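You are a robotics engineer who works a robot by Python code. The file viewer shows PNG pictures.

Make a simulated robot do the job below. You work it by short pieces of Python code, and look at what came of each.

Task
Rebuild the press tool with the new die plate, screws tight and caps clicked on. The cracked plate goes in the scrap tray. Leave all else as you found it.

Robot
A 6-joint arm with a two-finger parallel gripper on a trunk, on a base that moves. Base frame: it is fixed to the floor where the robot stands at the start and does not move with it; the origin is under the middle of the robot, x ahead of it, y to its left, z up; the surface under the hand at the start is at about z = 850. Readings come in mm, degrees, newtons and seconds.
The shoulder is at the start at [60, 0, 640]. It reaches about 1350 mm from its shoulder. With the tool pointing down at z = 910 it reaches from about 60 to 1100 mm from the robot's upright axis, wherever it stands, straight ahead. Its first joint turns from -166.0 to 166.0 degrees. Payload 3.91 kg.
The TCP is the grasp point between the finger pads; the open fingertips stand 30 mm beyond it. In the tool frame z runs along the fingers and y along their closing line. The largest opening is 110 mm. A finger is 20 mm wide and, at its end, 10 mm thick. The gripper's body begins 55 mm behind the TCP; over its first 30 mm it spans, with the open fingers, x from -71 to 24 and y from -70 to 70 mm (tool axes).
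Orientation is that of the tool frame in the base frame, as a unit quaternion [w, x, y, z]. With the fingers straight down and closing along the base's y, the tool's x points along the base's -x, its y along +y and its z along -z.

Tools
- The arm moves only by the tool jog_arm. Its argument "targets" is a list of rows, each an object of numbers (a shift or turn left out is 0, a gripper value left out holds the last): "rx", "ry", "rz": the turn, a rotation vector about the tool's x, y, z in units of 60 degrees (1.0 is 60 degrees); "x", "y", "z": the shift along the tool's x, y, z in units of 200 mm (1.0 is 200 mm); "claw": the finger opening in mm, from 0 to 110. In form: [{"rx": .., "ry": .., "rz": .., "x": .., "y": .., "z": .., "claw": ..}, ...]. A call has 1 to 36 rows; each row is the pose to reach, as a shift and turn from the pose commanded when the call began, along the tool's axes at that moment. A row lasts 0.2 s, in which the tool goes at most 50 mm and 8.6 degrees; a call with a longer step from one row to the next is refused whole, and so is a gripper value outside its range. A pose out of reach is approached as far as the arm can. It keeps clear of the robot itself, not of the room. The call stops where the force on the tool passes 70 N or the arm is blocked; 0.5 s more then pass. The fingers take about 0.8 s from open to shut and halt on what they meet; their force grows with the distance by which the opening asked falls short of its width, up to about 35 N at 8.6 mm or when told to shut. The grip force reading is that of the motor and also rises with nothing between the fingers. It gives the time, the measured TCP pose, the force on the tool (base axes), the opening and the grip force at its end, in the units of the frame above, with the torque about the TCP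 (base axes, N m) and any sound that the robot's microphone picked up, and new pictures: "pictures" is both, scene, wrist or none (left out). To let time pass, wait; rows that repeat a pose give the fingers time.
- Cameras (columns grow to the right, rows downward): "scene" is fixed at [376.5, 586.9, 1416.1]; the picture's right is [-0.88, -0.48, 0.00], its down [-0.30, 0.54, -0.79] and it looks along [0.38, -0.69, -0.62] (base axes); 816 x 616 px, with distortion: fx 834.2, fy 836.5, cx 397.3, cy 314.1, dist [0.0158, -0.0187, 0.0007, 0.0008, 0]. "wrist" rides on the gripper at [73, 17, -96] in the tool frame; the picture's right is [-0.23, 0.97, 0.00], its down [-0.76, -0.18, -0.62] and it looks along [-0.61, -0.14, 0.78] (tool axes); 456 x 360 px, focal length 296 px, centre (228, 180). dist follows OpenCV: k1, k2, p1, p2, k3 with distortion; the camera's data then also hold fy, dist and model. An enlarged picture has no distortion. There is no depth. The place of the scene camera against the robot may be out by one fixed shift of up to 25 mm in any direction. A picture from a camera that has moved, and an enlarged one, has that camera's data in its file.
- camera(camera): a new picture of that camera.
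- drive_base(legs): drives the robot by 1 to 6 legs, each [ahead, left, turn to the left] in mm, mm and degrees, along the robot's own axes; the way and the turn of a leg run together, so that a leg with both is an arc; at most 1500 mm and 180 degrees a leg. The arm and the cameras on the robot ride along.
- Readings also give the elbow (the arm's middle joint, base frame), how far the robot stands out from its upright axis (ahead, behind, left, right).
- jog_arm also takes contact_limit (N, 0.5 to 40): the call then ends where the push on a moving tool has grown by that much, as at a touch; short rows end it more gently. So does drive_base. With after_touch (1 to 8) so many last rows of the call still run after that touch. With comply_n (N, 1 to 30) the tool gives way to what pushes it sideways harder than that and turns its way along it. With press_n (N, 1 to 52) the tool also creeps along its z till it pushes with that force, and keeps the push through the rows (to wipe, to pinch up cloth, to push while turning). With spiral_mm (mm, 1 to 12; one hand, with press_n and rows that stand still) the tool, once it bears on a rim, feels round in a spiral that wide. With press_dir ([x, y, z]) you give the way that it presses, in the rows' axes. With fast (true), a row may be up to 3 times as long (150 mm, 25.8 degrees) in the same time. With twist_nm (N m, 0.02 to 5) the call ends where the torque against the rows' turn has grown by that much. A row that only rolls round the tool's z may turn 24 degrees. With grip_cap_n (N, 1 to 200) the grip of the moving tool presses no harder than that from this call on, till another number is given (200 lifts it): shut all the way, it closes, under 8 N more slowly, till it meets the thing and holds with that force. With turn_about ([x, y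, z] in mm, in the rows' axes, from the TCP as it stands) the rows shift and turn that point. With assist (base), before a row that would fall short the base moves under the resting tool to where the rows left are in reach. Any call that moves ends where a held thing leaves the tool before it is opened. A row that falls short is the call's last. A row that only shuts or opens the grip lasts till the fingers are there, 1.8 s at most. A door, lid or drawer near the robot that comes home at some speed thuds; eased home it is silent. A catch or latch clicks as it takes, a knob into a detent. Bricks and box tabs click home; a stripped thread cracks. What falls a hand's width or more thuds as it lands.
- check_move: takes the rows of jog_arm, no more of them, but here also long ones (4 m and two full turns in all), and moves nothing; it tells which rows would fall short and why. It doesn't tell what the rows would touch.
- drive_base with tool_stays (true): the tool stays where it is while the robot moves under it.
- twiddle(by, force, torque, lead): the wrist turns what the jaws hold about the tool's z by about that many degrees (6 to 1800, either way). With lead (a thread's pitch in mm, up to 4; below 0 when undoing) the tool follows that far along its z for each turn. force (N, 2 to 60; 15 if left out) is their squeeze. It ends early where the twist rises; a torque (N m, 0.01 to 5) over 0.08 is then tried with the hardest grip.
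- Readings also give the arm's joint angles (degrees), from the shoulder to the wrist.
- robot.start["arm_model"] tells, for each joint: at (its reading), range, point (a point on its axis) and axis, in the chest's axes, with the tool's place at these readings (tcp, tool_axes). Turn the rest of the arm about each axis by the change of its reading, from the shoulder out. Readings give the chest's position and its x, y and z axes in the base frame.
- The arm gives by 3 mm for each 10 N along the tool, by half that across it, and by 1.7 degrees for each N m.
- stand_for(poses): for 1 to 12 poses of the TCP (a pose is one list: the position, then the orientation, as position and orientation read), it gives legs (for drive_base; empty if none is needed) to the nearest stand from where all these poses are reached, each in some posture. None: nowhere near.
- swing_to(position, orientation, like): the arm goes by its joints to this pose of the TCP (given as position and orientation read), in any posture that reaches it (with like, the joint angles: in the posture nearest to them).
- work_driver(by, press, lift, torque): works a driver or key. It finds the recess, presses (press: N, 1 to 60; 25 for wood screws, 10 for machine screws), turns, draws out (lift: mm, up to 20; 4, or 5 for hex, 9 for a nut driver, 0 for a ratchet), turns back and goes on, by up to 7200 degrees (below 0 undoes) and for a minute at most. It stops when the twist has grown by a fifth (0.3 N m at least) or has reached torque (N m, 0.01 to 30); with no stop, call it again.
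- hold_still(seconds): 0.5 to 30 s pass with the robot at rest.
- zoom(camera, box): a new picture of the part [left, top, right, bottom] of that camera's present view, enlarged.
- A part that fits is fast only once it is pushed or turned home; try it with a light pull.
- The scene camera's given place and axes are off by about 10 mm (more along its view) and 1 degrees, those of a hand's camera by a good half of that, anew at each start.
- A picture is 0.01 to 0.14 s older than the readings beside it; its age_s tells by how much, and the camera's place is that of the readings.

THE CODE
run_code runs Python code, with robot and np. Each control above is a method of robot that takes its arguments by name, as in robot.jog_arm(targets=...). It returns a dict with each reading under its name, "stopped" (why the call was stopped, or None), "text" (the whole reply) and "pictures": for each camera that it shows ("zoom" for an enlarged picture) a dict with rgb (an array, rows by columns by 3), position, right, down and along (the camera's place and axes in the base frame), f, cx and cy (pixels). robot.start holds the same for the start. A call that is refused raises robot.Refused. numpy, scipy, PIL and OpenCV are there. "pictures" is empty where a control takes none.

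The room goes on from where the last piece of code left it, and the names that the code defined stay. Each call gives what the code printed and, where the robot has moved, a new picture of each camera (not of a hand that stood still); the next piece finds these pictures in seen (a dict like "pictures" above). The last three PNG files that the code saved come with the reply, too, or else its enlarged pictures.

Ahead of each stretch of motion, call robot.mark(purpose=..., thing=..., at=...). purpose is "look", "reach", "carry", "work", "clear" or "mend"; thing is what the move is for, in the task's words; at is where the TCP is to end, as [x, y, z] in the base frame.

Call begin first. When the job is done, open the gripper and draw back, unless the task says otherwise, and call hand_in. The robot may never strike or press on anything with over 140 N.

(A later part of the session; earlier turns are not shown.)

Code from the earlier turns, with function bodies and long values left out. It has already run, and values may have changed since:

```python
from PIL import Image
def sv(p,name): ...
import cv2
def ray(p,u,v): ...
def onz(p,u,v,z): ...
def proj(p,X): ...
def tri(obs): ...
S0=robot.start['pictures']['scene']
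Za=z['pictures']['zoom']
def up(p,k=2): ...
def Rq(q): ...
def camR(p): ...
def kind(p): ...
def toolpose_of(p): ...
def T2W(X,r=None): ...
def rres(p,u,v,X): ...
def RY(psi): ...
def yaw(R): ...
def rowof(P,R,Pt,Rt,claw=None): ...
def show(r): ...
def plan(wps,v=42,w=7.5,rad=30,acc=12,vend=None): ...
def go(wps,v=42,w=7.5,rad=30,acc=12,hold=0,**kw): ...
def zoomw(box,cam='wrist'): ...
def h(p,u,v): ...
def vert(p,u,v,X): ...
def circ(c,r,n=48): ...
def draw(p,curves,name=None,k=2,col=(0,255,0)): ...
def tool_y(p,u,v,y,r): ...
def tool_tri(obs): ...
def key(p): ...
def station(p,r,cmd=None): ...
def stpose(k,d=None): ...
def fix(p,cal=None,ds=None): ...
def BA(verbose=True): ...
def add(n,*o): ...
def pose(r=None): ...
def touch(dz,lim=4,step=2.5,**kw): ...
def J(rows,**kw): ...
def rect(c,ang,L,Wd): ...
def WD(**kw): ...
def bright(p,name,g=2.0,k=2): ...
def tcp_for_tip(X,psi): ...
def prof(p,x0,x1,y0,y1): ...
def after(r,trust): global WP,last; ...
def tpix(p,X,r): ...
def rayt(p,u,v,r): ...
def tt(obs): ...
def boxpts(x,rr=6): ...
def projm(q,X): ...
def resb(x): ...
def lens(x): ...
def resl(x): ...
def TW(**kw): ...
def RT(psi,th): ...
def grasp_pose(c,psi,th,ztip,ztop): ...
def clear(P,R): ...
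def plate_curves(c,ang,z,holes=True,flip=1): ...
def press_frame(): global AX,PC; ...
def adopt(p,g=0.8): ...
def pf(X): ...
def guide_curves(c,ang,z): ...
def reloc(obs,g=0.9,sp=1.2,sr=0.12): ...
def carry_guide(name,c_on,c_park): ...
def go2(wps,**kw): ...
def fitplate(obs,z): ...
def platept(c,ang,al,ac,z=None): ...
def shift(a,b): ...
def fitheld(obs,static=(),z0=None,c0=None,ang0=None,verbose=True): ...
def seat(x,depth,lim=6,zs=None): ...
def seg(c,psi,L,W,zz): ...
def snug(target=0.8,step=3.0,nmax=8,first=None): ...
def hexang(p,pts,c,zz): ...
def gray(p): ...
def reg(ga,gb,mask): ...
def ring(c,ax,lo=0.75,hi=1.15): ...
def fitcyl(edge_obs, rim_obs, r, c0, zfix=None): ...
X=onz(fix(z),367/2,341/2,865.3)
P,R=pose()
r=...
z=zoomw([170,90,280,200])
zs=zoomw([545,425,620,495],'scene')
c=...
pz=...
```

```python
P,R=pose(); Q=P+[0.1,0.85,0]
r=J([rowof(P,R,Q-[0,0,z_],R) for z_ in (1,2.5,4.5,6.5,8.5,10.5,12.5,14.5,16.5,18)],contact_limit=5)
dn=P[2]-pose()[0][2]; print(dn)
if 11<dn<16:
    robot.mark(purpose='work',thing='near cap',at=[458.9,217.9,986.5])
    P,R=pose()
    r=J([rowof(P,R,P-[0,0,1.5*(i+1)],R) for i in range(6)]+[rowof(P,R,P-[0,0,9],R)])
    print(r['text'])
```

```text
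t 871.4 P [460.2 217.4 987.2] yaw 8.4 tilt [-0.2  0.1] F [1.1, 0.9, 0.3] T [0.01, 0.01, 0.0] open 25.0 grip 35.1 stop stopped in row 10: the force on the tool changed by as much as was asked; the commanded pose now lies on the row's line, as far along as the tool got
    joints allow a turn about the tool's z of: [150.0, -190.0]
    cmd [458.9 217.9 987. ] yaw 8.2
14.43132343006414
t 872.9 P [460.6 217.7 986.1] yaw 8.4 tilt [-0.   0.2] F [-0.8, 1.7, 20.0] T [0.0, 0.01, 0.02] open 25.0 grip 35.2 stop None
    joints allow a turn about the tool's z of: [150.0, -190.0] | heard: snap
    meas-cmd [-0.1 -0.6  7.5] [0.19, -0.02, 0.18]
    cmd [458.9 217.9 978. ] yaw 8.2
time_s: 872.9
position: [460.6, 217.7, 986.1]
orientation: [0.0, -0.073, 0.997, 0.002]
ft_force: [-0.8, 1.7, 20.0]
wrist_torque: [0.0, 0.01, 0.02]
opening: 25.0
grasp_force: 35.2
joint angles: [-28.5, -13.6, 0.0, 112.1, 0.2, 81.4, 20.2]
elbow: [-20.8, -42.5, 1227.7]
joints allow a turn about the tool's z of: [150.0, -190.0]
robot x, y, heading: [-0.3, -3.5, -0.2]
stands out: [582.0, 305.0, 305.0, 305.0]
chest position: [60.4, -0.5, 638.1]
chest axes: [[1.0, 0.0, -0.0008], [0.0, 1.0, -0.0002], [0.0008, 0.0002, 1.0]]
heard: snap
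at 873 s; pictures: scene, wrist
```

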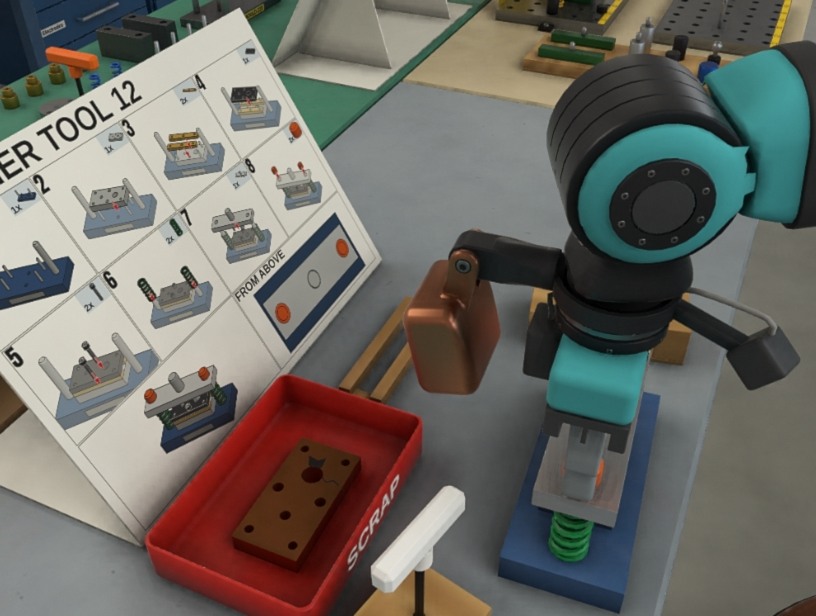

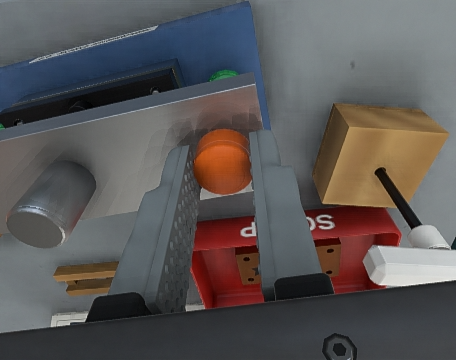

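```python
P,R=pose()
r=J([rowof(P,R,P+[0,0,z_],R) for z_ in (3,6,8,8.8,8.8,8.8,8.8)])
mf=r['mean force'] if 'mean force' in r else r['ft_force']; print(mf,r['position'],r.get('heard'))
if mf[2]<-1.5 and not r.get('heard'):
    robot.mark(purpose='clear',thing='near cap',at=[520,60,1130])
    P,R=pose()
    r=J([rowof(P,R,P-[0,0,0.8],R,44)])
    r=go([((P[0],P[1],1040),8.2,50,20),((520,60,1130),8.2,60,40)],rad=25,hold=1,pictures='both')
    zs=zoomw([490,290,690,610],'scene'); bright(zs,'a.png',1.3,1)
```

```text
t 874.4 P [460.7 217.8 986.1] yaw 8.4 tilt [-0.1  0.1] F [-0.4, 0.0, -3.7] T [0.03, -0.02, -0.02] open 25.0 grip 35.2 stop None
    mean force: [-0.74, 0.38, -1.98] | joints allow a turn about the tool's z of: [150.0, -190.0]
    meas-cmd [ 0.4  0.  -0.7] [0.15, 0.11, 0.18]
    cmd [459.1 218.  986.6] yaw 8.2
[-0.74, 0.38, -1.98] [460.7, 217.8, 986.1] None
t 875.0 P [460.9 217.7 986.2] yaw 7.8 tilt [-0.2  0.1] F [0.4, 0.3, -0.6] T [0.0, 0.01, -0.04] open 43.8 grip 0.1 stop None
    joints allow a turn about the tool's z of: [150.0, -190.0]
    meas-cmd [ 0.5 -0.6  0.3] [-0.03, 0.14, -0.45]
    cmd [459.2 217.8 985.9] yaw 8.1
t 878.2 P [ 519.5   56.5 1130.2] yaw 8.4 tilt [0.2 0.4] F [0.3, 0.2, -0.9] T [0.0, -0.01, -0.01] open 60.0 grip 0.0 stop None
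    joints allow a turn about the tool's z of: [170.0, -170.0]
    meas-cmd [-0.8 -2.8  0.4] [0.32, -0.19, 0.17]
    cmd [ 519.4   57.7 1130.4] yaw 8.2
at 878 s; pictures: scene, wrist, a.png
```

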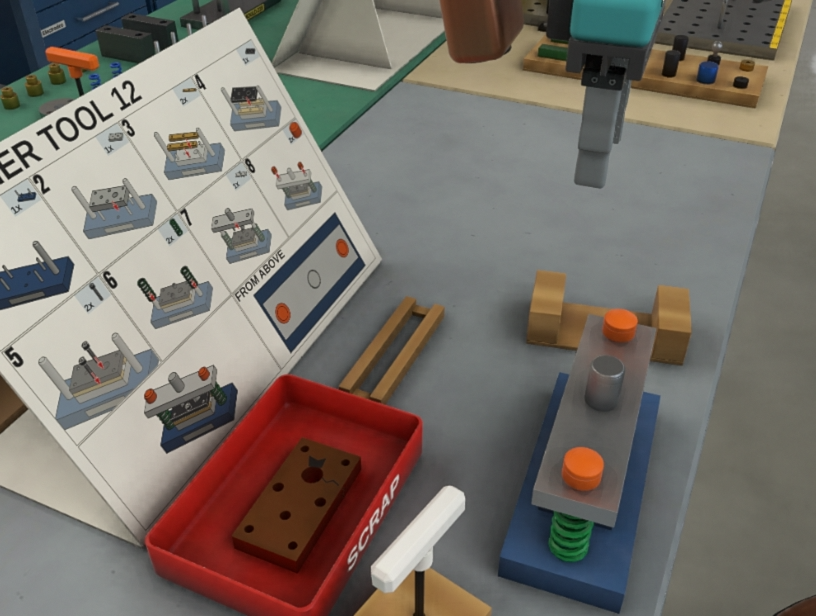

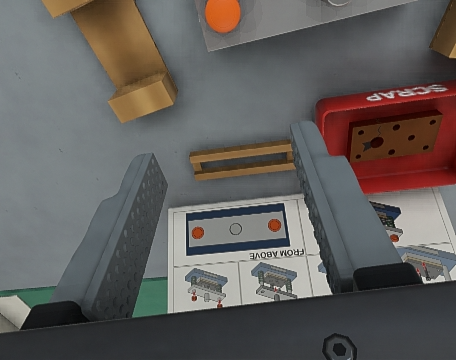

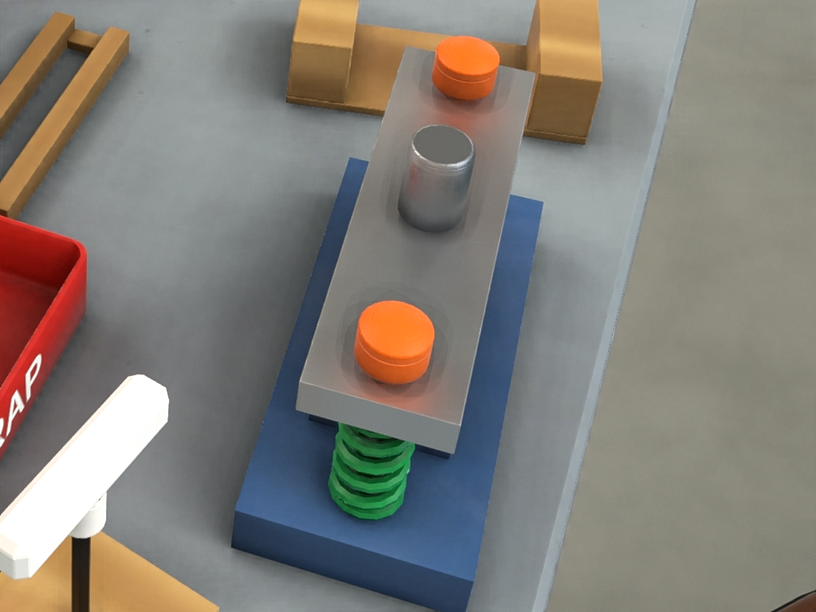

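```python
s=robot.camera(camera='scene')['pictures']['scene']
a=np.asarray(S0['rgb']); b=np.asarray(s['rgb'])
Image.fromarray(np.hstack([a,b])).save('a.png')
ga=cv2.cvtColor(a,cv2.COLOR_RGB2GRAY); gb=cv2.cvtColor(b,cv2.COLOR_RGB2GRAY)
Image.fromarray(cv2.resize(np.dstack([ga,gb,gb])[230:616,120:760],None,fx=1.8,fy=1.8,interpolation=cv2.INTER_CUBIC)).save('b.png')
za=zoomw([520,380,660,580],'scene'); print(za['f'],za['cx'],za['cy'],Za['f'],Za['cx'],Za['cy'])
M=np.float32([[1,0,za['cx']-Za['cx']],[0,1,za['cy']-Za['cy']]])
Image.fromarray(np.hstack([cv2.warpAffine(np.asarray(Za['rgb']),M,(816,612))[:,130:690],np.asarray(za['rgb'])[:,130:690]])).save('c.png')
```

```text
2566.6 -183.5 -201.7 2566.6 -183.4 -263.0
at 878 s; pictures: a.png, b.png, c.png
```

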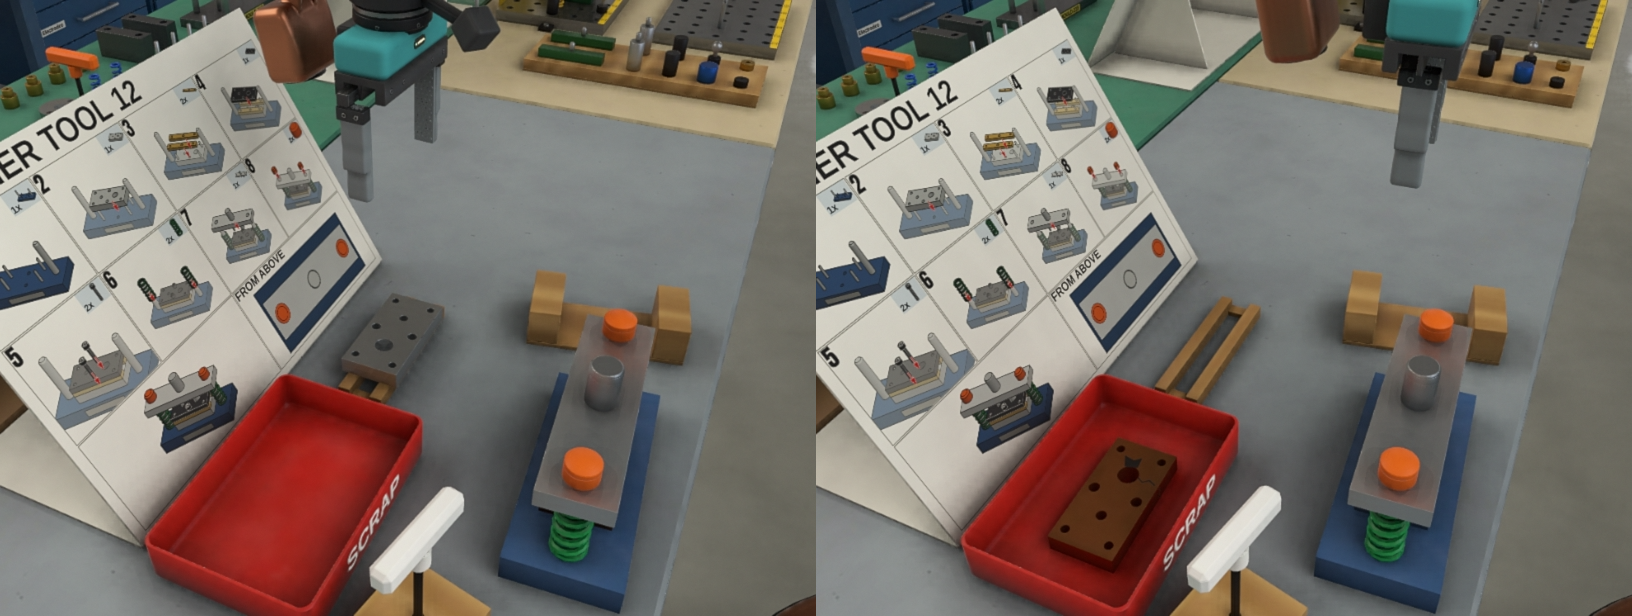

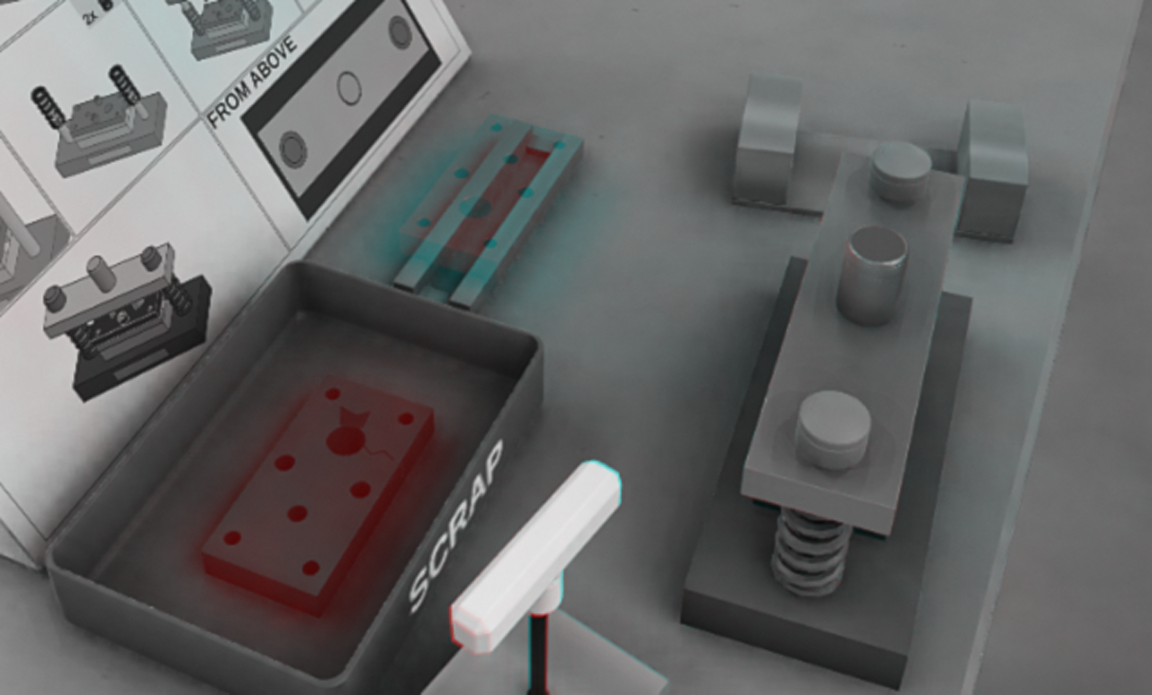

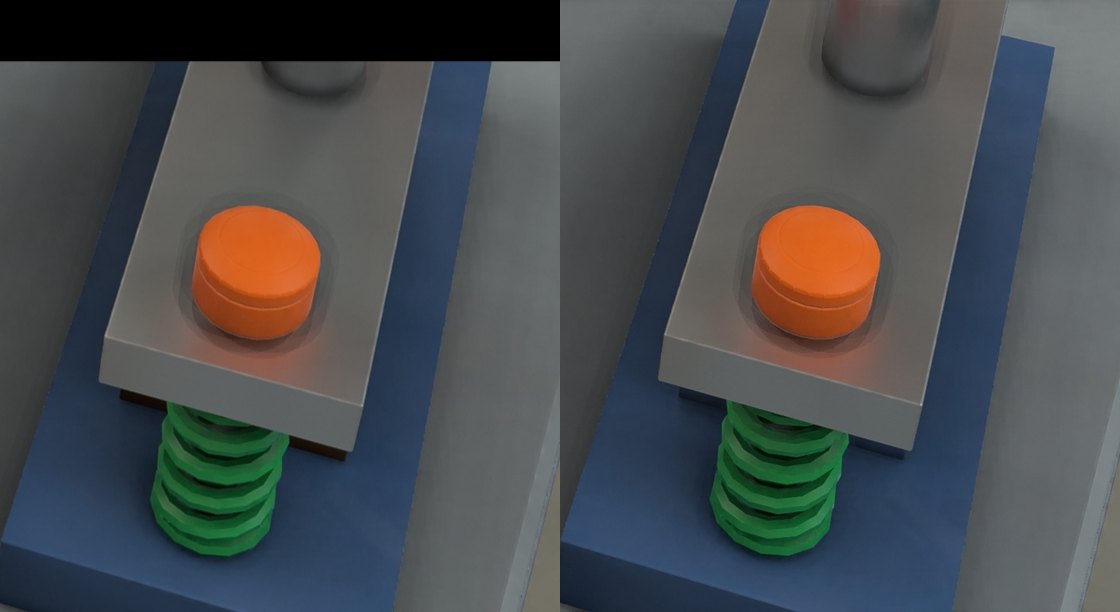

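Request:
hand_in()

```text
Handed in.
```

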